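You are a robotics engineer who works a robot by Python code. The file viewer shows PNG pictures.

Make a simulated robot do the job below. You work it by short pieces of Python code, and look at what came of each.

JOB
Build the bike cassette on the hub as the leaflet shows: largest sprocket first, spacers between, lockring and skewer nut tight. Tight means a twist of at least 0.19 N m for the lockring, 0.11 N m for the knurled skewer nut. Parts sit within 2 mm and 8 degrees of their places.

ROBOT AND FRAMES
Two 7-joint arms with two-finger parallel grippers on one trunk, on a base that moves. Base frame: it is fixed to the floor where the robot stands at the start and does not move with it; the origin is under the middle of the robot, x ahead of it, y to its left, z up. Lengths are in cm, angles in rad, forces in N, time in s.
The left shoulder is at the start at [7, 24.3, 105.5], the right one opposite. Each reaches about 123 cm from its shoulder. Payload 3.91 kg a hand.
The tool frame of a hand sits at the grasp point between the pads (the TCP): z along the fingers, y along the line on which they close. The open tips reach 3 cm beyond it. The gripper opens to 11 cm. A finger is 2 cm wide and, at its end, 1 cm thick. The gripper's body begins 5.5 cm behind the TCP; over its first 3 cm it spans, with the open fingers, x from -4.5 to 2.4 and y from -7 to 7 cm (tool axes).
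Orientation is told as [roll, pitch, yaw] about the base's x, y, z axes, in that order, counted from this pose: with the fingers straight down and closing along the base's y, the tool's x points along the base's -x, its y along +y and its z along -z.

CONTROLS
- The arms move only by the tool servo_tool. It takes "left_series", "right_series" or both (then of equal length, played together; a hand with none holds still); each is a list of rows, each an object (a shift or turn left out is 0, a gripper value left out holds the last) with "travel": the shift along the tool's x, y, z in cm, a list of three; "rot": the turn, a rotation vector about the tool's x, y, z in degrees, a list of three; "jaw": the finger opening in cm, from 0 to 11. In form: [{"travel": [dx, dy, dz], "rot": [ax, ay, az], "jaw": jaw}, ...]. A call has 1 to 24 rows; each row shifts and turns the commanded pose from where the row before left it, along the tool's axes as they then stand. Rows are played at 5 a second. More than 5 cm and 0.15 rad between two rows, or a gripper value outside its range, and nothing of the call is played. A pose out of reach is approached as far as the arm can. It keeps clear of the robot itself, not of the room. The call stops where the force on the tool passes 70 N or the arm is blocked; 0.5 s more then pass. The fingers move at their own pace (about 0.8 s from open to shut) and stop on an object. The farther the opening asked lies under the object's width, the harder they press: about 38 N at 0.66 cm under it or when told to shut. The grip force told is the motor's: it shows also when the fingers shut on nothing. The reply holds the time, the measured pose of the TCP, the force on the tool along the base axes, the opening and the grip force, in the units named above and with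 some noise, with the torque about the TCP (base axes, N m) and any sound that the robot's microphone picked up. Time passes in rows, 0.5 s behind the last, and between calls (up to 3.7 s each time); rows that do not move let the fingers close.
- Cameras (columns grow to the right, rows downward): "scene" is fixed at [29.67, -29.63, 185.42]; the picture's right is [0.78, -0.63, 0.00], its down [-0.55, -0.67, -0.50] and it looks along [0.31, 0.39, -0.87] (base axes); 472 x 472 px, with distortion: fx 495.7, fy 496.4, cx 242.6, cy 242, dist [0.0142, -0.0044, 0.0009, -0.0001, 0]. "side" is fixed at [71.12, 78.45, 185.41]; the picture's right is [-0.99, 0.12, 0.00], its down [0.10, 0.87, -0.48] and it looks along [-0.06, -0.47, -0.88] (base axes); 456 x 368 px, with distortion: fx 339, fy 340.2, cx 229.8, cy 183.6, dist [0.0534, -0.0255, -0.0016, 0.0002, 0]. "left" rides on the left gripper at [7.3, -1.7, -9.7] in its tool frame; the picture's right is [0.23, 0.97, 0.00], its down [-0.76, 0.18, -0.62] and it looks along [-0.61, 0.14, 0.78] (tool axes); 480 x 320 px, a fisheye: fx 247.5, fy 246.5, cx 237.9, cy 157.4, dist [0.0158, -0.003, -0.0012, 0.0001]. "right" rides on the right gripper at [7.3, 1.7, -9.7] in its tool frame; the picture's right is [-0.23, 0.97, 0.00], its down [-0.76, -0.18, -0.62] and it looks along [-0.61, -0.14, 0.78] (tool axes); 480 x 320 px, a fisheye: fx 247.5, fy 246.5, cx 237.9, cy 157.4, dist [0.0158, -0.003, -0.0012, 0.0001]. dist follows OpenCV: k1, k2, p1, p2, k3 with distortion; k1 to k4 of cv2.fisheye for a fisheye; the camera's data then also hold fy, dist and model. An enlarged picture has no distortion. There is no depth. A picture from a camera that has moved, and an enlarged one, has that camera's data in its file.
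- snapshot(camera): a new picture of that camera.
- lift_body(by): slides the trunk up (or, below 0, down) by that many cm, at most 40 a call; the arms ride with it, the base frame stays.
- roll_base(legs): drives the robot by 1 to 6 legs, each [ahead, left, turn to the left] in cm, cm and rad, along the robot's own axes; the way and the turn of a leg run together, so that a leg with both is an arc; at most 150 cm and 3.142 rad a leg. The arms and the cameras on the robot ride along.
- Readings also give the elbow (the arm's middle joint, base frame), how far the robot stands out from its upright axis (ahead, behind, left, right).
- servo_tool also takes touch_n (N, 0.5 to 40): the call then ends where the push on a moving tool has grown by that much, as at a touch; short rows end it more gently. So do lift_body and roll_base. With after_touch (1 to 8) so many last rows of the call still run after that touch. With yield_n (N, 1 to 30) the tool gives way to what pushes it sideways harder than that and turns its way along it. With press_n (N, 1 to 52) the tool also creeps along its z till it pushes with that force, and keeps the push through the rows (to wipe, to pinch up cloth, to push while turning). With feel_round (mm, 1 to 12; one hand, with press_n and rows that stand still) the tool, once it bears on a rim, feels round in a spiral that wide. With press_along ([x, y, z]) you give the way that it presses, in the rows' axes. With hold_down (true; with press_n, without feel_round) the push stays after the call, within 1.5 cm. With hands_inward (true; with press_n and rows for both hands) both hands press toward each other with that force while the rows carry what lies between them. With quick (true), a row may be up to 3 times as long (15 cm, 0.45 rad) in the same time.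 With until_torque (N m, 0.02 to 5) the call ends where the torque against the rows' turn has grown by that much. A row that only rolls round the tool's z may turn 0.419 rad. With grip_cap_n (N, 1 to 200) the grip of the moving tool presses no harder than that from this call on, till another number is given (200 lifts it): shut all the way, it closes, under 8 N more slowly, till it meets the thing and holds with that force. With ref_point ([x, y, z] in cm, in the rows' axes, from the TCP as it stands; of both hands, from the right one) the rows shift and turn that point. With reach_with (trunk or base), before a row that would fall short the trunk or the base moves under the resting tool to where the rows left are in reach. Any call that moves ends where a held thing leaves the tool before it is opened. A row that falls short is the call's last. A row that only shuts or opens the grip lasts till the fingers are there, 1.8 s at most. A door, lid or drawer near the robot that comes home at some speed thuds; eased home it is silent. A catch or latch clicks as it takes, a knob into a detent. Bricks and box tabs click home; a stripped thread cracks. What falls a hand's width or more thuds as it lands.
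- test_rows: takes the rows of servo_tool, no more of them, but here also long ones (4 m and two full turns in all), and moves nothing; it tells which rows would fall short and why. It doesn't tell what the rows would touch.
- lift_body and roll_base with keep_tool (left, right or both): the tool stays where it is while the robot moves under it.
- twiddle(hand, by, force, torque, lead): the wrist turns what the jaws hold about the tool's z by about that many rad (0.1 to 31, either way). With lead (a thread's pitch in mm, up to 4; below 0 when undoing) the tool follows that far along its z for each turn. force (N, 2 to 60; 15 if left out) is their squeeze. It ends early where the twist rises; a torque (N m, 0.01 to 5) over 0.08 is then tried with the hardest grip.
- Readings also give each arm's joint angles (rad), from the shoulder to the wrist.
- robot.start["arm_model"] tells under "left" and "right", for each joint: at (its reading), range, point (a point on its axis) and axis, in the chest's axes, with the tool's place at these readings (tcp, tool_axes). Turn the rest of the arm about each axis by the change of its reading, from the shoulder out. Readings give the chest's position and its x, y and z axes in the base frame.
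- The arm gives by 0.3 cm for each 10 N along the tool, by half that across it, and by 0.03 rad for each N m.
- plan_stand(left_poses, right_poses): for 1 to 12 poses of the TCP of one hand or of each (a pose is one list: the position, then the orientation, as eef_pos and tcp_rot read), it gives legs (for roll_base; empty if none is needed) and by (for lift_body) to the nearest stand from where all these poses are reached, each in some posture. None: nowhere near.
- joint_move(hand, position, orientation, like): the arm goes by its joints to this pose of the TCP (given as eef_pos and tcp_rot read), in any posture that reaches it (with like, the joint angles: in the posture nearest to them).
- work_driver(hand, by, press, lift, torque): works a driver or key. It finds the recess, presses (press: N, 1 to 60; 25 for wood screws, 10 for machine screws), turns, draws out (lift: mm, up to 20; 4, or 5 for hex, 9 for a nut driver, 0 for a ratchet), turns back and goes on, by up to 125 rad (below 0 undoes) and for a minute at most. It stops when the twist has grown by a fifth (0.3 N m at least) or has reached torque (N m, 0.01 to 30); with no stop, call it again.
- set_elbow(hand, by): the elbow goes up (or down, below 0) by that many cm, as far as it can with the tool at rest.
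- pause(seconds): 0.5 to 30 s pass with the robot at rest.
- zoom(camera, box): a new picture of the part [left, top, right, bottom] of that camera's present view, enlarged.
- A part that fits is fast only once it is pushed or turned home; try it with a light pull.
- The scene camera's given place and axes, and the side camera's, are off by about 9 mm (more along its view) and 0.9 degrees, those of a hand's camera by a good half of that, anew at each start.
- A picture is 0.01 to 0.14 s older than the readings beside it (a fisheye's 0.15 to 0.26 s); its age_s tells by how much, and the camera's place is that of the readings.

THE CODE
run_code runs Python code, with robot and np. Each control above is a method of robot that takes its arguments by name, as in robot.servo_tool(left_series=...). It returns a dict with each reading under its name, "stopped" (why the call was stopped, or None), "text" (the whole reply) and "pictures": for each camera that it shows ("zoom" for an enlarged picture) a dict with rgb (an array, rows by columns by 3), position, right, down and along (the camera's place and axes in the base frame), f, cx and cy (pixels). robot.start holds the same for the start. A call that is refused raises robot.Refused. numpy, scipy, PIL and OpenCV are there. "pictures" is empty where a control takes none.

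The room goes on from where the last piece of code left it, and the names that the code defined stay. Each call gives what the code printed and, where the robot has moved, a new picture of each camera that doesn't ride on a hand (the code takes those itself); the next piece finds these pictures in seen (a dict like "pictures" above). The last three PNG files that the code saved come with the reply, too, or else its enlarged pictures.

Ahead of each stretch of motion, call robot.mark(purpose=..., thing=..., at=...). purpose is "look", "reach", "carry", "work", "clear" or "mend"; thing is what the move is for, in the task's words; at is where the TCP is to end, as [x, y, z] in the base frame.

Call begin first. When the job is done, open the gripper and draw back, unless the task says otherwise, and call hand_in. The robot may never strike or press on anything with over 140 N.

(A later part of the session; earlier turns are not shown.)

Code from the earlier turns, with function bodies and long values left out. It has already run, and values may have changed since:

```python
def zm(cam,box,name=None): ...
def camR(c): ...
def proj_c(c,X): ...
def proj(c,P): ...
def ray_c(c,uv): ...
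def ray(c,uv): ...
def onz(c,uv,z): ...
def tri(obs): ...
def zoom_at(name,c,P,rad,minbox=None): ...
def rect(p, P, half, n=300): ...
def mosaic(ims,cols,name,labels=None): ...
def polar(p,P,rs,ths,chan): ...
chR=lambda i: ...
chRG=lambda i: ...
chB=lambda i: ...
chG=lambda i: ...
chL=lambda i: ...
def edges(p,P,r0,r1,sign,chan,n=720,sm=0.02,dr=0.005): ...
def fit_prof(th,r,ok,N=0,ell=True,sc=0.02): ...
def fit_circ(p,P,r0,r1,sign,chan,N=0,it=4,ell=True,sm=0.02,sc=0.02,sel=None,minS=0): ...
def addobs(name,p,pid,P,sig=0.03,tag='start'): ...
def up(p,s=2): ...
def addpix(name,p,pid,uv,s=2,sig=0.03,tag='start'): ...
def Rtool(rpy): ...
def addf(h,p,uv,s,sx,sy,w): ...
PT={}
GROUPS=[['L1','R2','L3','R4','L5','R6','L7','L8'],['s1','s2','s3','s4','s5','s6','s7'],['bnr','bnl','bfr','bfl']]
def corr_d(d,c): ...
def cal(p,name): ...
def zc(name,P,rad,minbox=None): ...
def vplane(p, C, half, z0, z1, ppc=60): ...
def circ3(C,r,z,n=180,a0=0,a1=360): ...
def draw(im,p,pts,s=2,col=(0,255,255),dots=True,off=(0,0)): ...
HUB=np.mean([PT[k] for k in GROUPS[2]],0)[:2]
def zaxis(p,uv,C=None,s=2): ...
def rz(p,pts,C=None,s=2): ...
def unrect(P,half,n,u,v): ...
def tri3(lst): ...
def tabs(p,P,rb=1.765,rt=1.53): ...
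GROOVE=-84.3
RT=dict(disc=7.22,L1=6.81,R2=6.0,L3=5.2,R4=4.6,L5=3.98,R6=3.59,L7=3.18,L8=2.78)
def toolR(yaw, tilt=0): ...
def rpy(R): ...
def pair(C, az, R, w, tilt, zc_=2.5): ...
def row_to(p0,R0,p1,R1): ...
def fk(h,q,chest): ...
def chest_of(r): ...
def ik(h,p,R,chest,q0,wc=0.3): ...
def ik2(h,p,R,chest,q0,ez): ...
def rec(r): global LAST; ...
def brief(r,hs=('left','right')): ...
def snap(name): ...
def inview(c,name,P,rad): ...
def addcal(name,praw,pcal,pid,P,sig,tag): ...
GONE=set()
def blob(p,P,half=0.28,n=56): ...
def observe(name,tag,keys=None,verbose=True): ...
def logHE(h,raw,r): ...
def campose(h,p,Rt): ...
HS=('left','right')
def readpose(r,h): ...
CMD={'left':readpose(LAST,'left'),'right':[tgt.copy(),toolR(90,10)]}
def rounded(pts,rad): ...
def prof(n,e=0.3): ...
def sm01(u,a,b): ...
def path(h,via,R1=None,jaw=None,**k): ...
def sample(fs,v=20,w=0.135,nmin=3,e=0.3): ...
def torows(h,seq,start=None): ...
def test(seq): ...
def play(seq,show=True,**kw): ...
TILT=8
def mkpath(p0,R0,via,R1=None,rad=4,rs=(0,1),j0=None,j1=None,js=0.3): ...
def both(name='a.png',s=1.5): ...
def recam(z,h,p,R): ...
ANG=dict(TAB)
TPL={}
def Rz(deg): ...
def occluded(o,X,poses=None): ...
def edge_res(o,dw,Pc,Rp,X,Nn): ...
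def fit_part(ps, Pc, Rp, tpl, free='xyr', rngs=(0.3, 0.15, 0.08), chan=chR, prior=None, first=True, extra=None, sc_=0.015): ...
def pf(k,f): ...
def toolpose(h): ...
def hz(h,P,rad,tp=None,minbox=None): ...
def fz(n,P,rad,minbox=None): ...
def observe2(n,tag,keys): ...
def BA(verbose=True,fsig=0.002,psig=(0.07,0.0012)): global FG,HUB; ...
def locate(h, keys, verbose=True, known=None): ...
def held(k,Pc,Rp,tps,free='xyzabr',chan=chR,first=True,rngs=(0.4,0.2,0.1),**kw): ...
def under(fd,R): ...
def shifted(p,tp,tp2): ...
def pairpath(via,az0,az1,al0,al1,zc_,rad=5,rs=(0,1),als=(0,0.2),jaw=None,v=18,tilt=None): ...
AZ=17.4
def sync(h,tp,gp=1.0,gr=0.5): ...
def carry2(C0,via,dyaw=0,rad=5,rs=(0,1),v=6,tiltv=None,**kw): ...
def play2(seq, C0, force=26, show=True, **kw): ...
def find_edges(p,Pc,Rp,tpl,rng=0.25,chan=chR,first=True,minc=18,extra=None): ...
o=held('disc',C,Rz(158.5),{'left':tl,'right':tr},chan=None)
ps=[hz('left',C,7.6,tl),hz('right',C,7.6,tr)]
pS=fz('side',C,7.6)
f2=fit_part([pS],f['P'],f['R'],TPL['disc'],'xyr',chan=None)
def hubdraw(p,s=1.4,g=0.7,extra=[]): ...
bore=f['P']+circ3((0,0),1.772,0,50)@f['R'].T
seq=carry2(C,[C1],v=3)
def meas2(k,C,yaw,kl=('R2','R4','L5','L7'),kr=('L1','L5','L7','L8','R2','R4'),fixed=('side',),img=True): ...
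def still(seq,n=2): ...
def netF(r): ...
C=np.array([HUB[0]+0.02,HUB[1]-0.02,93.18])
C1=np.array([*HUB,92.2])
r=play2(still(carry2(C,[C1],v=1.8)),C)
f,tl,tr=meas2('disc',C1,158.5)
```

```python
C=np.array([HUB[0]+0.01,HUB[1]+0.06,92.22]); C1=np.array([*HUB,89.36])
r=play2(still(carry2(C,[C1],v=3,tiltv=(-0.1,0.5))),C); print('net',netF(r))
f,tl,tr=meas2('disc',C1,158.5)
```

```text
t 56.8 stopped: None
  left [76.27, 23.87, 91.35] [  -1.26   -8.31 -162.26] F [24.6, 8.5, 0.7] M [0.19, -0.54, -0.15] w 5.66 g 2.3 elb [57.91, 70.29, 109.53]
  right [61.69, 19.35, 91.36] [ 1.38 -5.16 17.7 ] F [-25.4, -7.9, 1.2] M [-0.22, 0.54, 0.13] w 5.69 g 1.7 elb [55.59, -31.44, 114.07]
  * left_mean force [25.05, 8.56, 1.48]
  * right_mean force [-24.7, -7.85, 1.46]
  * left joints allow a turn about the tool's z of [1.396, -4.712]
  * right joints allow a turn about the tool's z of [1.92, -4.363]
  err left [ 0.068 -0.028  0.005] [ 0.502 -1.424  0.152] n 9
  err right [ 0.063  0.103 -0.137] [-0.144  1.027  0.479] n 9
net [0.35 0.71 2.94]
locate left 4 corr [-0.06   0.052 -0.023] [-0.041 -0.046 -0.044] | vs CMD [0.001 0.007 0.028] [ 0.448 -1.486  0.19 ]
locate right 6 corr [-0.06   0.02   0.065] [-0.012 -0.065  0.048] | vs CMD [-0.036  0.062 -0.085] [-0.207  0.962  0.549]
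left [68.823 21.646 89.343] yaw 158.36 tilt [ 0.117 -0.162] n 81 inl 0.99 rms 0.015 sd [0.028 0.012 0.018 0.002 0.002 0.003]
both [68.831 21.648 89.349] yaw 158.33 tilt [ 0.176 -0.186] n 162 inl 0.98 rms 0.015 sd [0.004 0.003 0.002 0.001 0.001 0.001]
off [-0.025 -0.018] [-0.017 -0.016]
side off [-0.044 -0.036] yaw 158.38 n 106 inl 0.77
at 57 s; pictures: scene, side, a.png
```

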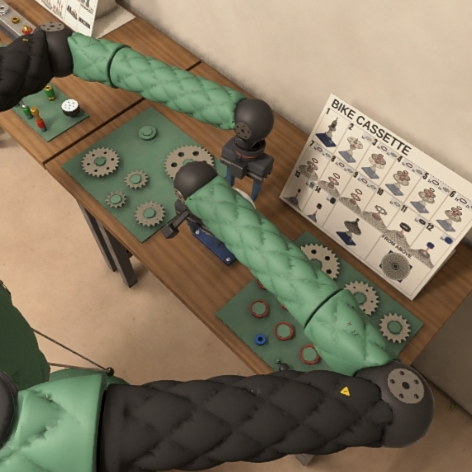

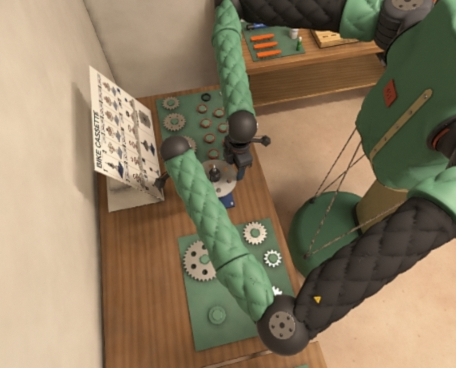

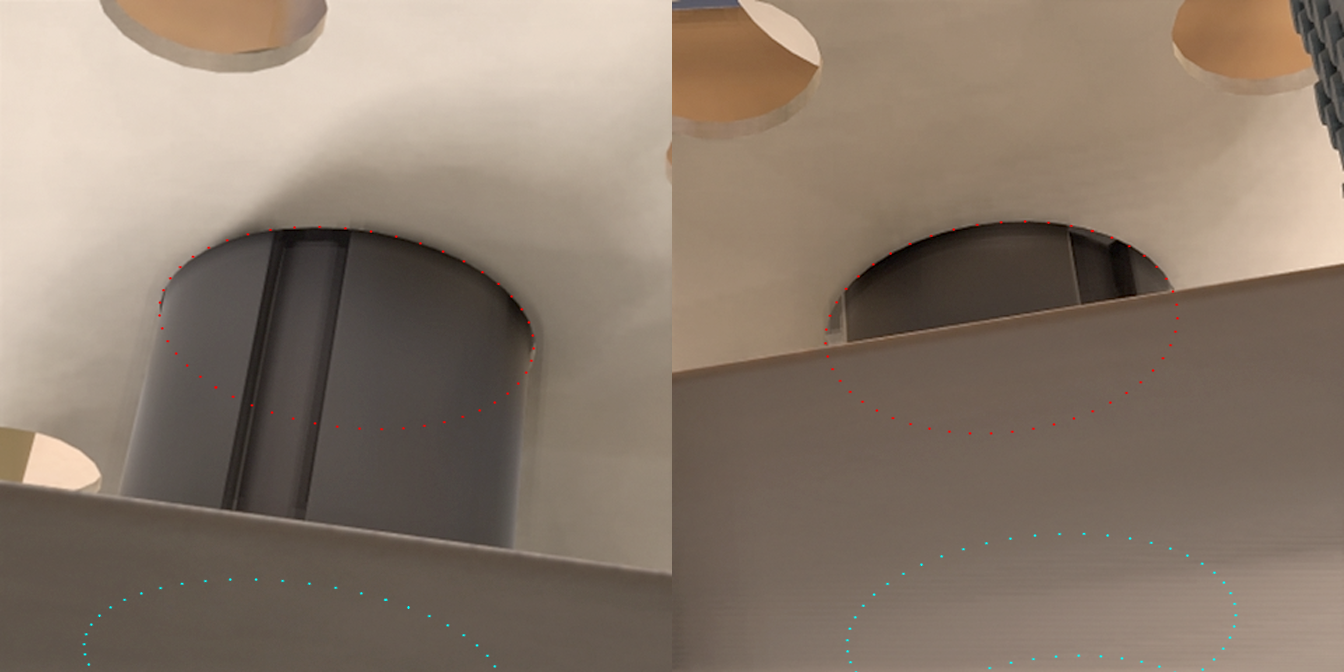

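```python
ZTOP={'disc':89.35}
def unit(a): return np.array([np.cos(np.radians(a)),np.sin(np.radians(a)),0])
sync('left',tl,1,0); sync('right',tr,1,0)
CMD['left'][0]-=0.4*unit(AZ); CMD['right'][0]+=0.4*unit(AZ)
def release2(az,d=1.3,up=0.0):
    return {h:[(CMD[h][0]+s*d*u*unit(az)+[0,0,up*u],CMD[h][1],None) for u in(0.15,0.45,0.8,1)] for h,s in(('left',1),('right',-1))}
robot.mark(purpose='clear',thing='white disc',at=list(CMD['left'][0]+1.3*unit(AZ)))
r=play(release2(AZ))
AZ1=ANG['L1']+9*11.25; cL=PT['L1']-[0,0,0.09]; ZC=2.4
al0=np.linalg.norm(np.diff([CMD[h][0]+CMD[h][1]@[-1,0,ZC] for h in HS],axis=0))/2
seq=still(pairpath([[*HUB,93],[72.5,38,91],cL+[0,0,7],cL+[0,0,3]],AZ,AZ1,al0,6.378+0.3,ZC,rad=[2.5,6,2],rs=(0.2,0.9),als=(0.3,0.9),jaw=4.6,v=16),1)
print(len(seq['left']),al0,test(seq))
for a,b in zip(seq['left'],seq['right']): print(a[0],b[0])
```

```text
t 58.7 stopped: None
  left [76.94, 24.04, 91.09] [  -1.49   -9.74 -162.2 ] F [-0.3, -0.2, -0.2] M [0.01, -0.01, 0.06] w 5.61 g 0.1 elb [57.71, 69.93, 109.27]
  right [61.1, 19.26, 91.52] [ 1.49 -6.47 17.19] F [-0.8, 0.3, 0.3] M [0.0, -0.03, 0.03] w 5.62 g 0.2 elb [55.34, -31.58, 113.57]
  * left joints allow a turn about the tool's z of [1.222, -4.712]
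  * right joints allow a turn about the tool's z of [1.92, -4.363]
  err left [-0.122 -0.135 -0.283] [0.283 0.009 0.17 ] n 4
  err right [0.367 0.221 0.107] [ 0.36  -0.198 -0.022] n 4
17 7.235111894822797 every row is in reach
[77.063 24.176 91.576] [60.734 19.041 91.614]
[77.068 24.184 92.467] [60.739 19.05  92.504]
[77.143 24.496 94.117] [60.814 19.362 94.152]
[77.592 26.518 94.933] [61.262 21.386 94.964]
[78.131 29.242 94.622] [61.867 23.904 94.646]
[78.6   32.168 94.301] [62.555 26.292 94.318]
[78.984 35.146 93.979] [63.329 28.627 93.99 ]
[79.335 38.132 93.578] [64.173 30.922 93.583]
[79.698 41.059 92.96 ] [65.098 33.168 92.961]
[80.107 43.86  92.072] [66.088 35.349 92.072]
[80.583 46.454 90.858] [67.111 37.422 90.858]
[81.114 48.852 89.493] [68.087 39.43  89.493]
[81.403 50.135 87.554] [68.609 40.519 87.554]
[81.428 50.209 85.859] [68.634 40.593 85.859]
[81.428 50.209 84.969] [68.634 40.593 84.969]
[81.428 50.209 84.767] [68.634 40.593 84.767]
[81.428 50.209 84.767] [68.634 40.593 84.767]
at 59 s; pictures: scene, side
```

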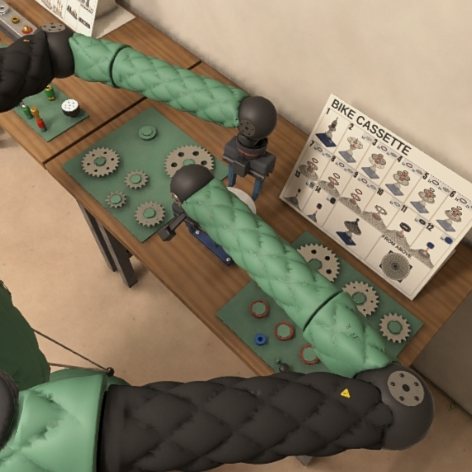

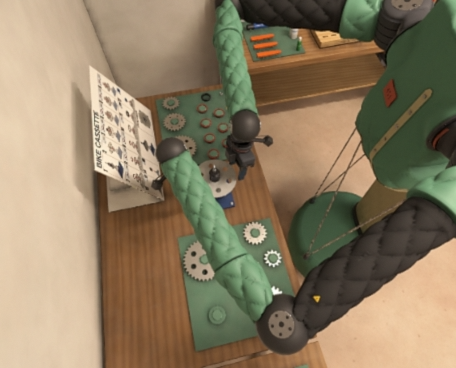

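```python
robot.mark(purpose='reach',thing='largest sprocket',at=list(seq['left'][-1][0]))
r=rec(robot.set_elbow(hand='right',by=12)); brief(r)
for h in HS: sync(h,readpose(r,h),0.8,0.4)
al0=np.linalg.norm(np.diff([CMD[h][0]+CMD[h][1]@[-1,0,ZC] for h in HS],axis=0))/2
seq=still(pairpath([[*HUB,93],[72.5,38,91],cL+[0,0,7],cL+[0,0,3]],AZ,AZ1,al0,6.378+0.3,ZC,rad=[2.5,6,2],rs=(0.2,0.9),als=(0.3,0.9),jaw=4.6,v=16),1)
r=play(seq); both()
tl=locate('left',['L1','L7','L5']); tr=locate('right',['L1','L5','L7'])
o=held('L1',PT['L1'],Rz(ANG['L1']),{'left':tl,'right':tr},free='xyr')
```

```text
t 60.2 stopped: None
  left [76.82, 24.11, 91.12] [  -1.49   -9.74 -162.2 ] F [-0.2, 0.0, 0.3] M [0.01, 0.0, 0.0] w 5.61 g 0.0 elb [57.71, 69.93, 109.27]
  right [61.12, 19.22, 91.49] [ 1.49 -6.47 17.19] F [-0.2, -0.6, 0.5] M [0.01, -0.01, 0.01] w 5.62 g 0.0 elb [57.67, -29.87, 124.37]
t 64.5 stopped: None
  left [81.33, 50.2, 84.7] [   0.     -7.96 -143.18] F [-0.2, -0.9, 0.5] M [-0.02, -0.04, 0.01] w 4.61 g 0.0 elb [46.05, 85.09, 109.31]
  right [68.63, 40.7, 84.81] [ 0.06 -7.96 37.01] F [0.4, -0.5, -0.1] M [-0.02, 0.02, 0.0] w 4.63 g 0.1 elb [64.73, -8.84, 119.79]
  * left joints allow a turn about the tool's z of [1.222, -4.712]
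  * right joints allow a turn about the tool's z of [2.094, -4.014]
  err left [-0.098 -0.009 -0.067] [ 0.022 -0.029 -0.111] n 17
  err right [-0.004  0.107  0.043] [0.024 0.063 0.092] n 17
locate left 1 corr [-0.029  0.091 -0.084] [-0.007 -0.018 -0.067] | vs CMD [-0.097  0.022 -0.156] [-0.065 -0.085 -0.218]
locate right 2 corr [0.009 0.078 0.009] [ 0.003 -0.058  0.05 ] | vs CMD [0.003 0.15  0.028] [0.029 0.016 0.212]
left L1 [75.029 45.402 79.619] yaw -64.25 tilt [-0.  0.] n 140 inl 1.00 rms 0.008 sd [0.002 0.002 0.   ]
    in tool [-7.17   0.094  6.045]
right L1 [75.023 45.402 79.619] yaw -64.17 tilt [-0.  0.] n 106 inl 0.99 rms 0.008 sd [0.003 0.003 0.001]
    in tool [-7.105 -0.145  6.225]
at 64 s; pictures: scene, side, a.png
```

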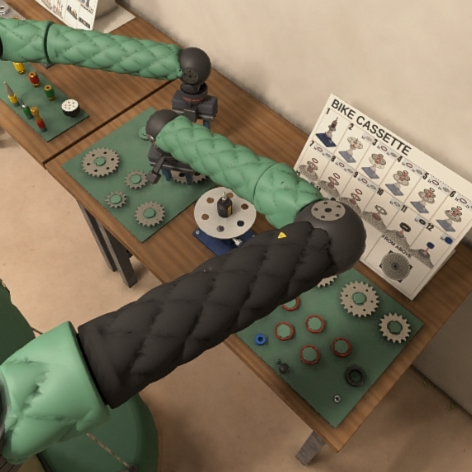

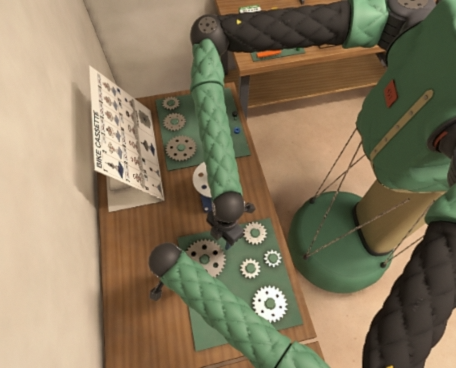

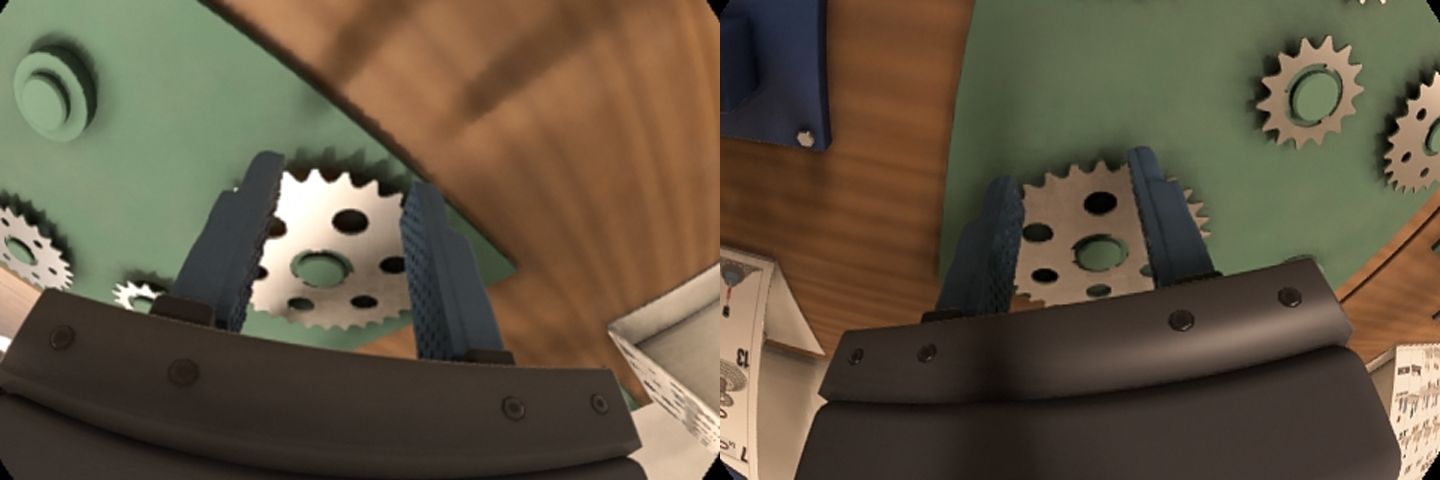

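```python
sync('left',tl); sync('right',tr)
qa=pair(cL,AZ1,6.378+0.25,4.6,TILT,ZC); qb=pair(cL,AZ1,6.05,4.6,TILT,ZC)
s1_=sample({h:path(h,[qa[h][0]],qa[h][1]) for h in HS},v=5)
s2_={h:[(qa[h][0]+(qb[h][0]-qa[h][0])*u,qa[h][1],None) for u in(0.3,0.7,1)] for h in HS}
robot.mark(purpose='reach',thing='largest sprocket',at=list(qb['left'][0]))
r=play({h:s1_[h]+s2_[h] for h in HS})
if not r['stopped'] and max(abs(r[h+'_wrist_force'][2]) for h in HS)<5:
    r=play2({h:[(*CMD[h],None)]*5 for h in HS},cL)
tl=locate('left',['L7']); tr=locate('right',['L7','L5'])
o=held('L1',PT['L1'],Rz(ANG['L1']),{'left':tl,'right':tr},chan=None)
mosaic([np.clip(255*(up(hz(h,tp[0]+tp[1]@[-2,0,2.5],3.8,tp),1.4)/255.)**0.7,0,255).astype(np.uint8) for h,tp in(('left',tl),('right',tr))],2,'a.png')
```

```text
t 66.5 stopped: None
  left [81.06, 49.87, 81.96] [   0.     -7.96 -143.18] F [1.0, 0.6, 0.1] M [0.0, -0.03, 0.01] w 4.61 g 0.2 elb [45.94, 85.19, 108.42]
  right [69.13, 40.74, 81.7] [ 0.06 -7.85 37.01] F [-4.0, -3.7, 3.4] M [-0.26, 0.08, -0.07] w 4.63 g 0.3 elb [64.84, -8.47, 118.14]
  * left joints allow a turn about the tool's z of [1.222, -4.712]
  * right joints allow a turn about the tool's z of [2.094, -4.014]
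  err left [0.134 0.038 0.193] [ 0.022 -0.029 -0.111] n 8
  err right [-0.006 -0.23  -0.067] [-0.045  0.154  0.092] n 8
t 67.7 stopped: None
  left [81.07, 49.8, 82.03] [   0.11   -6.76 -143.3 ] F [20.0, 15.1, -0.6] M [0.35, -0.46, -0.2] w 4.61 g 0.5 elb [46.14, 85.07, 108.49]
  right [69.18, 40.88, 81.67] [-0.06 -6.65 37.53] F [-19.1, -15.0, 2.1] M [-0.38, 0.4, 0.16] w 4.64 g 0.3 elb [64.73, -8.07, 117.92]
  * left_mean force [15.1, 11.36, 0.05]
  * right_mean force [-14.69, -12.22, 2.87]
  * left joints allow a turn about the tool's z of [1.222, -4.712]
  * right joints allow a turn about the tool's z of [2.094, -4.014]
  err left [ 0.144 -0.032  0.263] [ 0.652 -1.06  -0.211] n 5
  err right [ 0.044 -0.09  -0.097] [-0.864  1.043  0.592] n 5
locate left 0 corr [0. 0. 0.] [0. 0. 0.] | vs CMD [ 0.155 -0.026  0.233] [ 0.656 -1.04  -0.315]
locate right 1 corr [-0.012  0.035  0.018] [ 0.007 -0.002  0.001] | vs CMD [ 0.02  -0.052 -0.038] [-0.788  1.007  0.602]
left L1 [75.094 45.408 79.669] yaw -64.54 tilt [ 0.342 -0.285] n 87 inl 0.99 rms 0.008 sd [0.016 0.014 0.014 0.001 0.002 0.001]
    in tool [-7.102 -0.045  3.19 ]
right L1 [74.961 45.399 79.691] yaw -64.35 tilt [ 0.119 -0.086] n 49 inl 0.98 rms 0.009 sd [0.036 0.019 0.027 0.003 0.003 0.002]
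    in tool [-7.044  0.017  2.882]
at 68 s; pictures: scene, side, a.png
```

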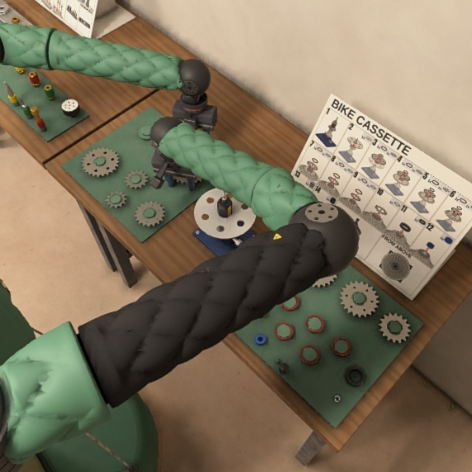

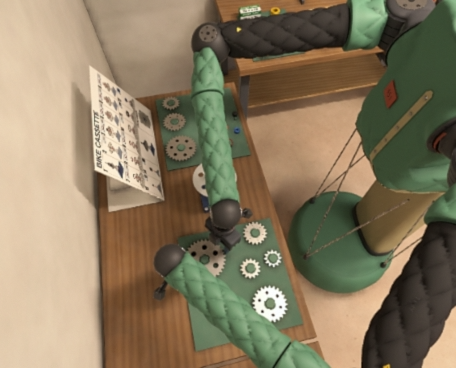

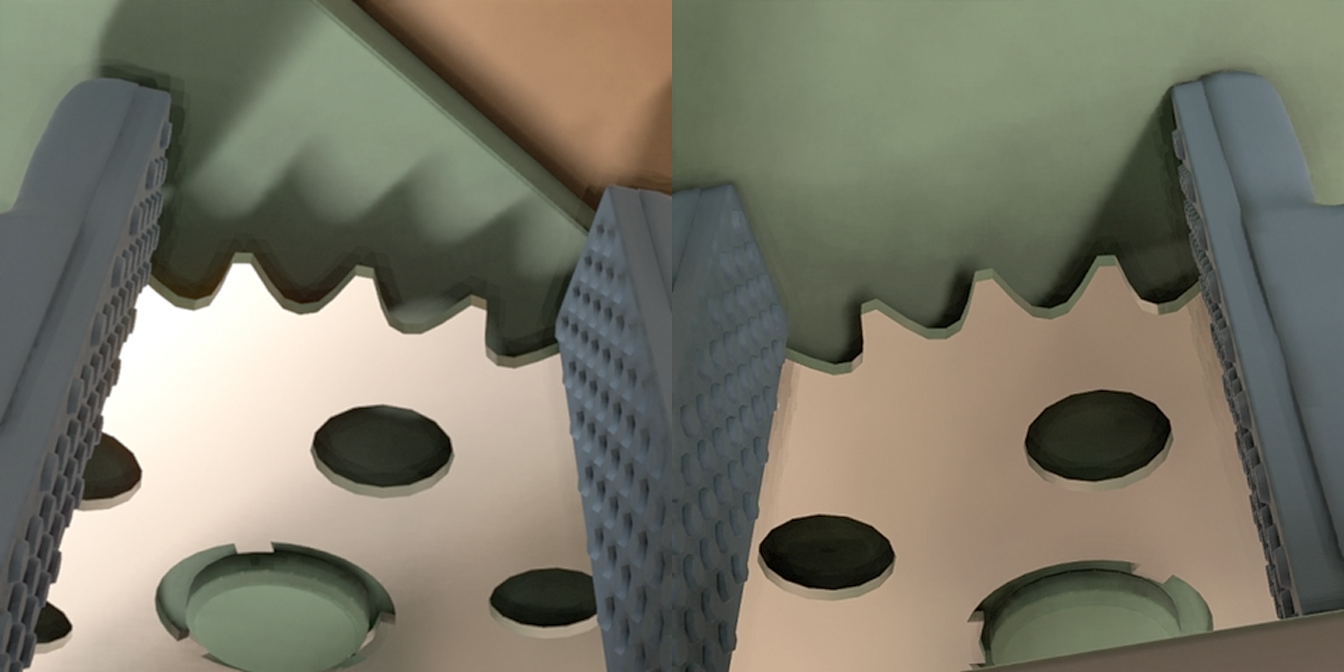

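```python
GONE.add('L1')
sync('left',tl,1,0); sync('right',tr,1,0)
C=np.array([75.03,45.4,79.67])
seq=carry2(C,[C+[0,0,4],[73.8,42,91],[70.5,32,99.3],[*HUB,99.3],[*HUB,94.3]],dyaw=GROOVE+64.45,rad=[2,4,4,3],rs=(0.1,0.8),v=6.5,e=0.15); seq=still(seq,1); print(len(seq['left']),test(seq))
robot.mark(purpose='carry',thing='largest sprocket',at=list(seq['left'][-1][0]))
r=play2(seq,C); both('b.png')
f,tl,tr=meas2('L1',np.array([*HUB,94.3]),GROOVE,fixed=('side','scene'))
```

```text
39 every row is in reach
t 76.4 stopped: None
  left [75.82, 23.9, 96.61] [   0.11   -6.47 -162.95] F [24.1, 7.7, -0.4] M [0.16, -0.55, -0.24] w 4.64 g 3.2 elb [57.63, 70.67, 110.45]
  right [61.67, 19.59, 96.28] [-0.06 -6.93 17.82] F [-24.7, -6.7, -1.1] M [-0.22, 0.54, 0.23] w 4.7 g 2.4 elb [57.33, -30.26, 124.88]
  * left joints allow a turn about the tool's z of [1.396, -4.538]
  * right joints allow a turn about the tool's z of [1.745, -4.363]
  err left [-0.216  0.147 -0.02 ] [ 0.339 -1.492 -0.014] n 39
  err right [-0.131  0.148 -0.078] [-0.374  1.001  0.732] n 39
locate left 4 corr [-0.072  0.086  0.049] [-0.02  -0.06  -0.057] | vs CMD [-0.263  0.241  0.007] [ 0.335 -1.542 -0.124]
locate right 5 corr [0.018 0.013 0.047] [-0.023 -0.021  0.01 ] | vs CMD [-0.141  0.139 -0.054] [-0.413  1.01   0.766]
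left [68.71  21.877 94.311] yaw -84.06 tilt [ 0.036 -0.847] n 64 inl 0.98 rms 0.010 sd [0.029 0.012 0.021 0.003 0.002 0.001]
both [68.686 21.855 94.295] yaw -83.94 tilt [-0.144 -0.775] n 168 inl 0.99 rms 0.010 sd [0.005 0.003 0.002 0.002 0.001 0.001]
off [-0.138  0.213] [-0.162  0.192]
side off [-0.136  0.175] yaw -84.16 n 71 inl 0.90
at 76 s; pictures: scene, side, b.png, a.png
```

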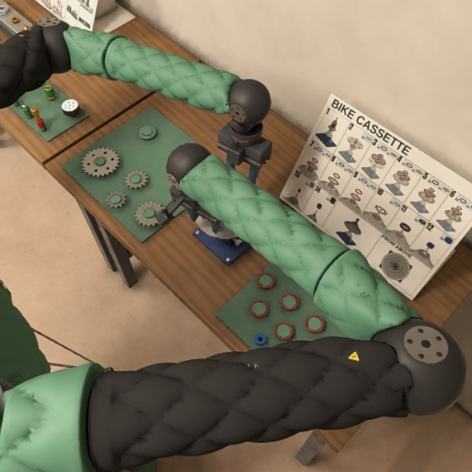

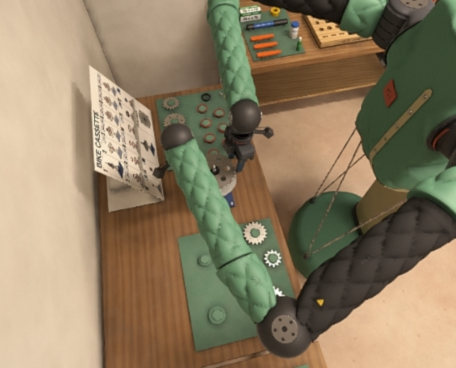

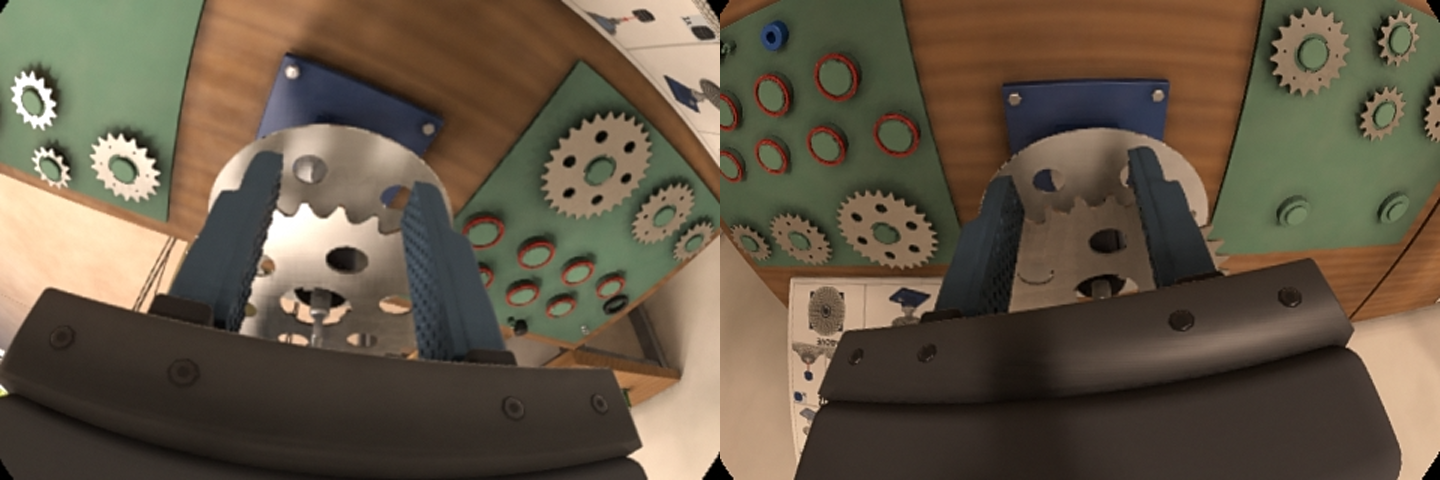

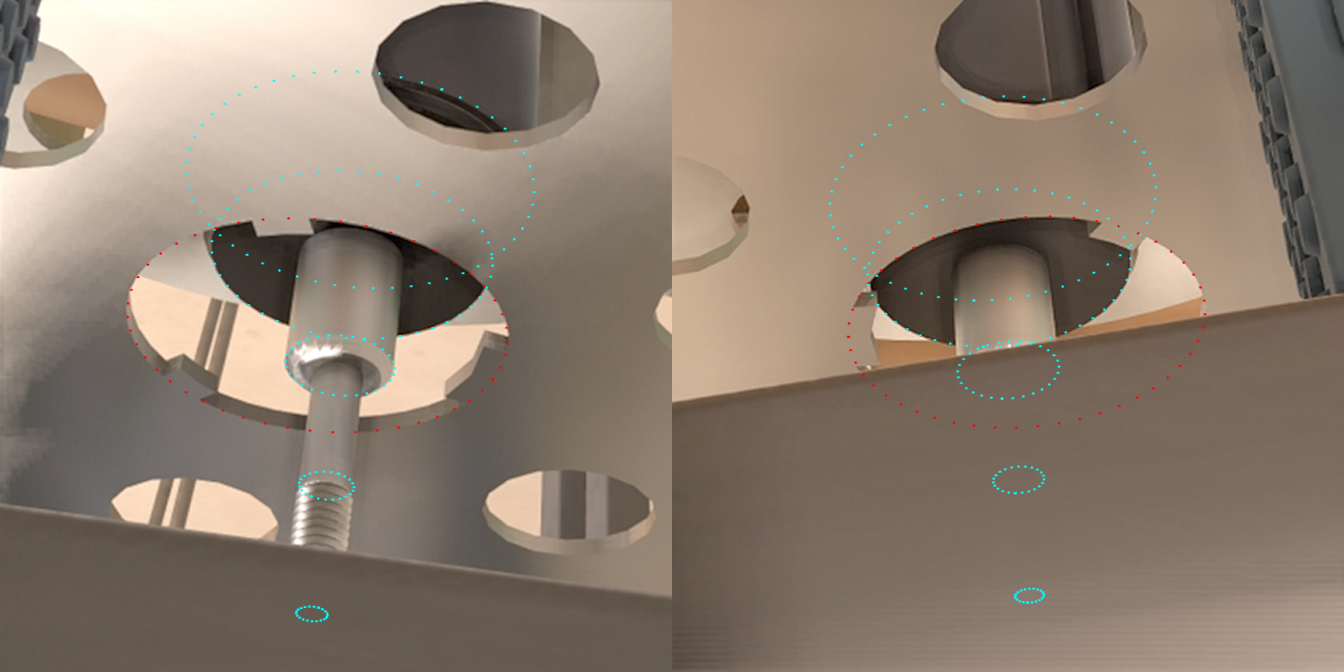

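```python
sync('left',tl,1,0); sync('right',tr,1,0)
C=np.array([HUB[0]-0.15,HUB[1]+0.2,94.3]); C1=np.array([*HUB,93.15])
r=play2(still(carry2(C,[[HUB[0]-0.01,HUB[1]+0.01,93.85],C1],rad=0.2,dyaw=GROOVE+84.03,tiltv=(0.05,0.7),v=1.8)),C); print('net',netF(r))
f,tl,tr=meas2('L1',C1,GROOVE)
```

```text
t 78.0 stopped: None
  left [75.94, 23.74, 95.44] [  -0.29   -7.1  -163.29] F [26.1, 7.4, 0.7] M [0.19, -0.61, -0.22] w 4.64 g 3.0 elb [57.89, 70.13, 109.95]
  right [61.96, 19.48, 95.12] [ 0.17 -6.3  17.53] F [-25.1, -7.6, -0.6] M [-0.18, 0.56, 0.25] w 4.7 g 2.2 elb [57.33, -30.35, 123.7]
  * left_mean force [24.78, 7.37, -1.04]
  * right_mean force [-25.01, -6.96, -0.67]
  * left joints allow a turn about the tool's z of [1.396, -4.538]
  * right joints allow a turn about the tool's z of [1.745, -4.363]
  err left [-0.02  -0.018  0.038] [ 0.476 -1.475 -0.143] n 7
  err right [ 0.135  0.067 -0.119] [-0.387  0.972  0.747] n 7
net [-0.23  0.41 -1.71]
locate left 4 corr [-0.025 -0.056 -0.039] [-0.021 -0.008 -0.031] | vs CMD [ 0.027 -0.067  0.01 ] [ 0.451 -1.459 -0.169]
locate right 5 corr [-0.1   -0.03   0.111] [ 0.13  -0.054 -0.018] | vs CMD [ 0.029 -0.04   0.026] [-0.286  0.942  0.776]
left [68.878 21.606 93.17 ] yaw -84.27 tilt [-0.078 -0.182] n 72 inl 0.97 rms 0.010 sd [0.026 0.01  0.018 0.002 0.002 0.001]
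both [68.873 21.604 93.17 ] yaw -84.30 tilt [-0.074 -0.146] n 191 inl 0.97 rms 0.012 sd [0.003 0.003 0.002 0.001 0.001 0.001]
off [ 0.03  -0.058] [ 0.025 -0.059]
side off [ 0.035 -0.03 ] yaw -84.35 n 81 inl 0.83
at 78 s; pictures: scene, side, a.png
```

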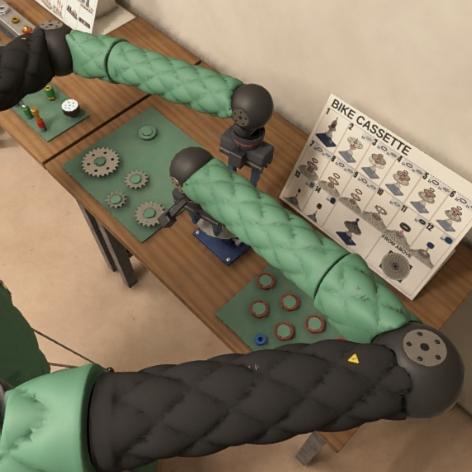

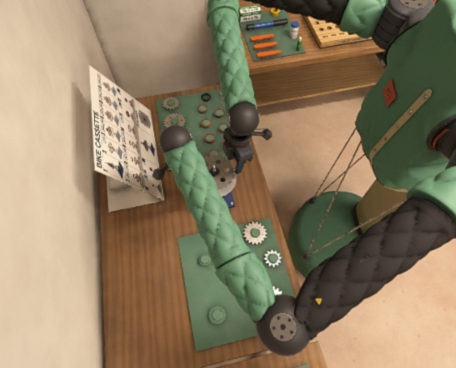

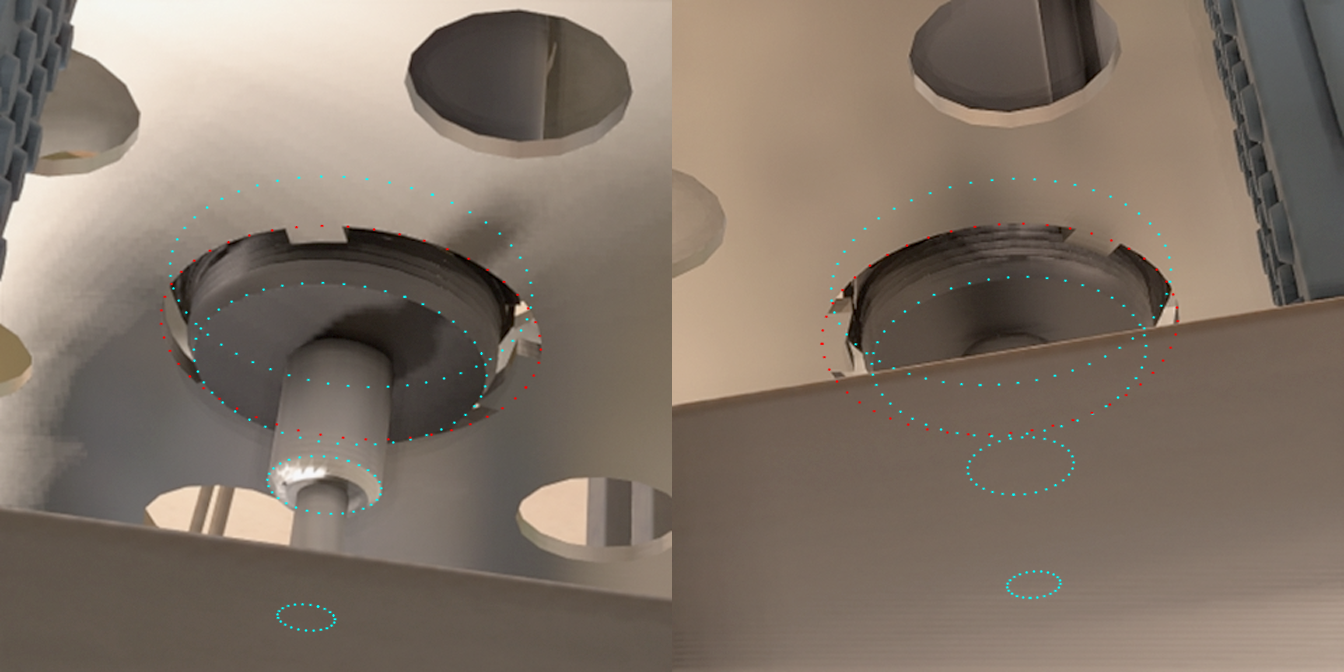

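```python
sync('left',tl,1,0); sync('right',tr,1,0)
C=np.array([HUB[0]+0.028,HUB[1]-0.05,93.17]); C1=np.array([*HUB,92.25])
robot.mark(purpose='carry',thing='largest sprocket',at=list(CMD['left'][0]+[0,0,-2.8]))
r=play2(carry2(C,[[*HUB,92.98],C1],rad=0.05,v=1.5),C); F=netF(r); print('net',F)
if F[2]<3 and not r['stopped']:
    C2=np.array([*HUB,90.38])
    r=play2(still(carry2(C1,[C2],v=2.5)),C1); print('net',netF(r)); C1=C2
f,tl,tr=meas2('L1',C1,GROOVE)
```

```text
t 79.4 stopped: None
  left [75.97, 23.71, 94.51] [  -0.34   -7.22 -163.41] F [24.9, 8.2, -0.5] M [0.17, -0.6, -0.25] w 4.64 g 2.6 elb [57.3, 70.18, 109.4]
  right [61.99, 19.41, 94.22] [ 0.29 -6.25 17.36] F [-23.1, -8.4, -0.1] M [-0.16, 0.56, 0.16] w 4.7 g 2.3 elb [57.26, -30.41, 123.41]
  * left joints allow a turn about the tool's z of [1.396, -4.712]
  * right joints allow a turn about the tool's z of [1.745, -4.363]
  err left [ 0.011 -0.032  0.018] [ 0.496 -1.35  -0.266] n 5
  err right [ 0.164 -0.012 -0.125] [-0.293  1.061  0.589] n 5
net [ 1.8 -0.2 -0.6]
t 81.2 stopped: None
  left [75.93, 23.77, 92.67] [  -0.29   -7.1  -163.29] F [25.7, 6.8, -0.4] M [0.22, -0.61, -0.19] w 4.64 g 2.2 elb [57.19, 70.3, 108.43]
  right [61.86, 19.47, 92.45] [ 0.4  -5.96 17.59] F [-24.7, -6.3, -1.1] M [-0.19, 0.52, 0.21] w 4.7 g 2.3 elb [57.74, -30.27, 121.88]
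  * left_mean force [24.68, 7.27, -0.69]
  * right_mean force [-24.53, -6.99, -0.78]
  * left joints allow a turn about the tool's z of [1.396, -4.712]
  * right joints allow a turn about the tool's z of [1.745, -4.363]
  err left [-0.029  0.028  0.048] [ 0.476 -1.475 -0.143] n 8
  err right [ 0.034  0.048 -0.025] [-0.271  1.368  0.832] n 8
net [ 0.15  0.28 -1.47]
locate left 4 corr [-0.023  0.061 -0.055] [ 0.015 -0.032  0.017] | vs CMD [-0.002  0.053 -0.008] [ 0.525 -1.472 -0.197]
locate right 5 corr [-0.007 -0.014 -0.005] [-0.043 -0.036 -0.048] | vs CMD [0.014 0.063 0.02 ] [-0.298  1.336  0.765]
left [68.845 21.719 90.384] yaw -84.37 tilt [0.073 0.074] n 58 inl 0.98 rms 0.010 sd [0.024 0.011 0.018 0.002 0.002 0.001]
both [68.837 21.714 90.38 ] yaw -84.36 tilt [0.005 0.079] n 150 inl 0.95 rms 0.012 sd [0.005 0.003 0.003 0.001 0.001 0.001]
off [-0.003  0.055] [-0.011  0.05 ]
side off [-0.03  0.02] yaw -84.27 n 98 inl 0.71
at 81 s; pictures: scene, side, a.png
```

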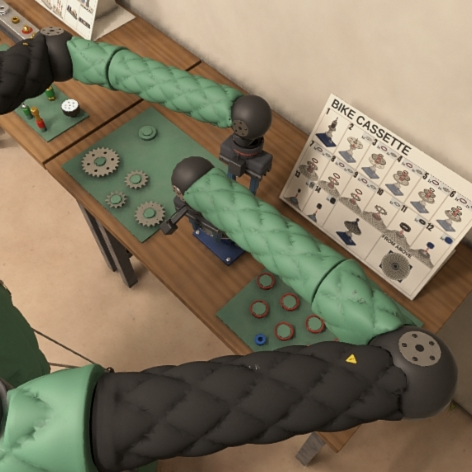

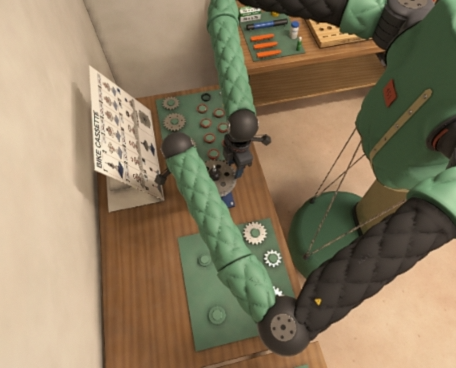

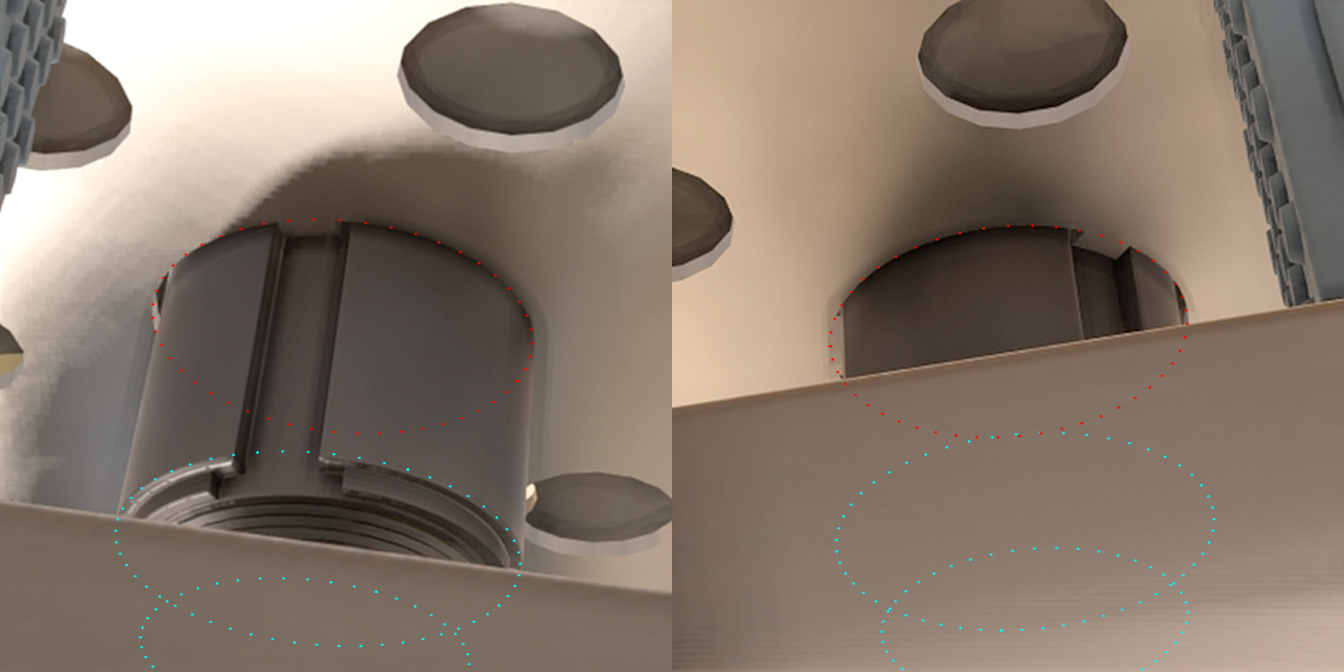

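```python
sync('left',tl,1,0); sync('right',tr,1,0)
AZ=AZ1-20
CMD['left'][0]-=0.5*unit(AZ); CMD['right'][0]+=0.5*unit(AZ)
rel=release2(AZ,1.5,0.1)
def chain(seq,fn):
    # append a further stretch that starts where seq ends
    keep={h:CMD[h] for h in HS}
    for h in seq: CMD[h]=[seq[h][-1][0],seq[h][-1][1]]
    s2=fn(); CMD.update(keep)
    return {h:seq[h]+s2[h] for h in seq}
YR=72; LWAIT=np.array([*HUB,102])+17*unit(45)
def grasp_pos(k,below=0.3,th=None): 
    th=th or (0.28 if k in GROUPS[1] else 0.18); return PT[k]+[0,0,3-th-below]
g=grasp_pos('s1',0.25)
seq=chain(rel,lambda:sample({'left':path('left',[CMD['left'][0]+[0.5,0.2,4],LWAIT],toolR(-135,8),rad=3,rs=(0.3,1)),
   'right':path('right',[CMD['right'][0]+[-0.5,-0.2,4.5],[62,10,96.5],g+[0,-0.5,11],g+[0,0,2.5]],toolR(YR),5.6,rad=[3,4,4],rs=(0.2,0.8))},v=15))
seq=still(seq,1); print(len(seq['left']),test(seq))
for a,b in zip(seq['left'],seq['right']): print(a[0],b[0],np.degrees(rpy(b[1])))
```

```text
26 every row is in reach
[75.694 23.714 92.629] [62.102 19.566 92.509] [ 0.255 -7.345 16.775]
[76.124 23.845 92.659] [61.672 19.435 92.539] [ 0.255 -7.345 16.775]
[76.627 23.998 92.694] [61.169 19.282 92.574] [ 0.255 -7.345 16.775]
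[76.914 24.086 92.714] [60.882 19.194 92.594] [ 0.255 -7.345 16.775]
[76.92  24.088 92.761] [60.873 19.19  92.684] [ 0.255 -7.345 16.775]
[76.946 24.099 92.974] [60.828 19.173 93.088] [ 0.255 -7.345 16.775]
[77.    24.12  93.401] [60.738 19.137 93.898] [ 0.255 -7.345 16.775]
[77.083 24.162 94.04 ] [60.622 18.979 95.102] [ 0.255 -7.345 16.775]
[77.209 24.289 94.842] [60.608 18.168 96.395] [ 0.255 -7.345 16.775]
[77.39  24.567 95.712] [60.829 16.524 96.91 ] [ 0.229 -7.299 17.162]
[77.617 25.013 96.534] [61.15  14.728 96.812] [-0.031 -6.795 21.281]
[77.877 25.609 97.246] [61.515 12.943 96.669] [-0.325 -6.083 26.866]
[78.159 26.321 97.83 ] [62.107 11.24  96.386] [-0.581 -5.206 33.49 ]
[78.452 27.11  98.303] [62.962  9.69  95.942] [-0.743 -4.218 40.73 ]
[78.746 27.911 98.753] [64.049  8.348 95.352] [-0.778 -3.188 48.168]
[79.041 28.712 99.204] [65.301  7.221 94.645] [-0.684 -2.192 55.39 ]
[79.335 29.514 99.654] [66.487  6.241 93.671] [-0.489 -1.299 61.982]
[ 79.63   30.315 100.105] [67.383  5.539 92.255] [-0.246 -0.569 67.531]
[ 79.924  31.116 100.555] [67.853  5.23  90.527] [-0.023 -0.048 71.617]
[ 80.209  31.89  100.991] [67.945  5.254 88.765] [ 0.  0. 72.]
[ 80.46   32.573 101.375] [67.945  5.345 87.21 ] [ 0.  0. 72.]
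[ 80.657  33.109 101.676] [67.945  5.417 85.989] [ 0.  0. 72.]
[ 80.788  33.466 101.877] [67.945  5.465 85.175] [ 0.  0. 72.]
[ 80.854  33.645 101.978] [67.945  5.489 84.769] [ 0.  0. 72.]
[ 80.869  33.684 102.   ] [67.945  5.494 84.679] [ 0.  0. 72.]
[ 80.869  33.684 102.   ] [67.945  5.494 84.679] [ 0.  0. 72.]
at 81 s; pictures: scene, side
```

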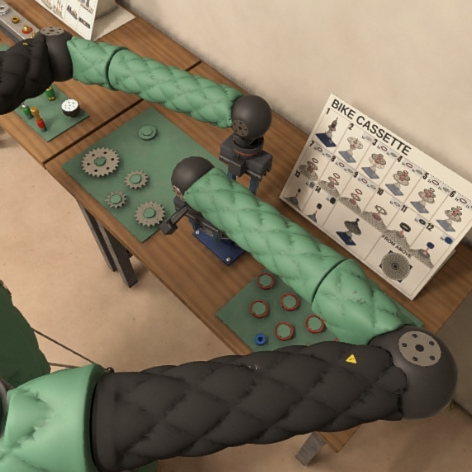

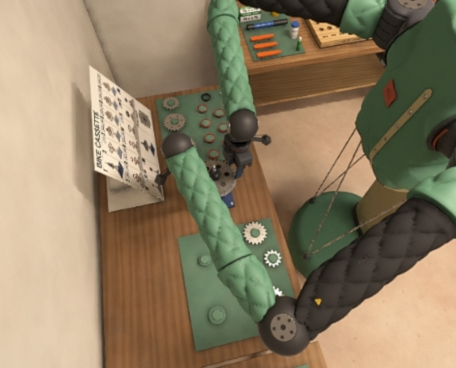

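```python
robot.mark(purpose='clear',thing='largest sprocket',at=list(rel['left'][-1][0]))
r=play(rel)
def seated(k,z,hs=HS,fixed=(),yaw=GROOVE,tps=None):
    C=np.array([*HUB,z]); ps=[]
    for h in hs:
        tp=(tps or {}).get(h) or toolpose(h); ps.append(hz(h,C,RT[k]+.4,tp))
    ps+=[fz(n,C,RT[k]+.4) for n in fixed]
    f=fit_part(ps,C,Rz(yaw),TPL[k],'xyzabr',chan=None,rngs=(0.35,0.2,0.1)); pf('seated '+k,f); return f
f=seated('L1',89.55); both('b.png')
if f['P'][2]<89.75 and np.abs(f['tilt']).max()<2:
    robot.mark(purpose='reach',thing='spacer 1',at=list(g))
    r=play({h:seq[h][4:] for h in HS}); both()
```

```text
t 83.2 stopped: None
  left [76.71, 23.98, 92.48] [  -0.29   -8.54 -163.18] F [-0.3, 0.8, 0.4] M [-0.03, -0.01, -0.01] w 4.61 g 0.1 elb [57.47, 69.88, 108.42]
  right [61.16, 19.1, 92.76] [ 0.46 -7.39 16.96] F [-0.5, 1.2, -0.1] M [0.0, -0.03, -0.02] w 4.64 g 0.1 elb [57.07, -30.7, 122.12]
  * left joints allow a turn about the tool's z of [1.222, -4.712]
  * right joints allow a turn about the tool's z of [1.745, -4.363]
  err left [-0.204 -0.106 -0.234] [ 0.063 -0.104 -0.029] n 4
  err right [ 0.278 -0.094  0.166] [0.206 0.015 0.21 ] n 4
seated L1 [68.918 21.634 89.614] yaw -84.64 tilt [ 0.106 -0.12 ] n 104 inl 0.99 rms 0.017 sd [0.007 0.004 0.004 0.002 0.002 0.001]
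t 88.2 stopped: None
  left [80.71, 33.63, 101.61] [   0.     -8.02 -134.82] F [0.8, -0.1, 0.0] M [-0.05, 0.02, 0.01] w 4.61 g 0.0 elb [54.53, 77.35, 112.89]
  right [68.14, 5.6, 84.74] [-0.17  0.29 71.79] F [-0.7, 0.3, -0.1] M [0.02, -0.01, -0.02] w 5.6 g 0.2 elb [50.98, -38.69, 120.85]
  * left joints allow a turn about the tool's z of [1.571, -4.189]
  * right joints allow a turn about the tool's z of [2.967, -2.967]
  err left [-0.159 -0.054 -0.39 ] [-0.015  0.015  0.183] n 22
  err right [0.195 0.106 0.061] [-0.326 -0.074 -0.208] n 22
at 88 s; pictures: scene, side, b.png, a.png
```

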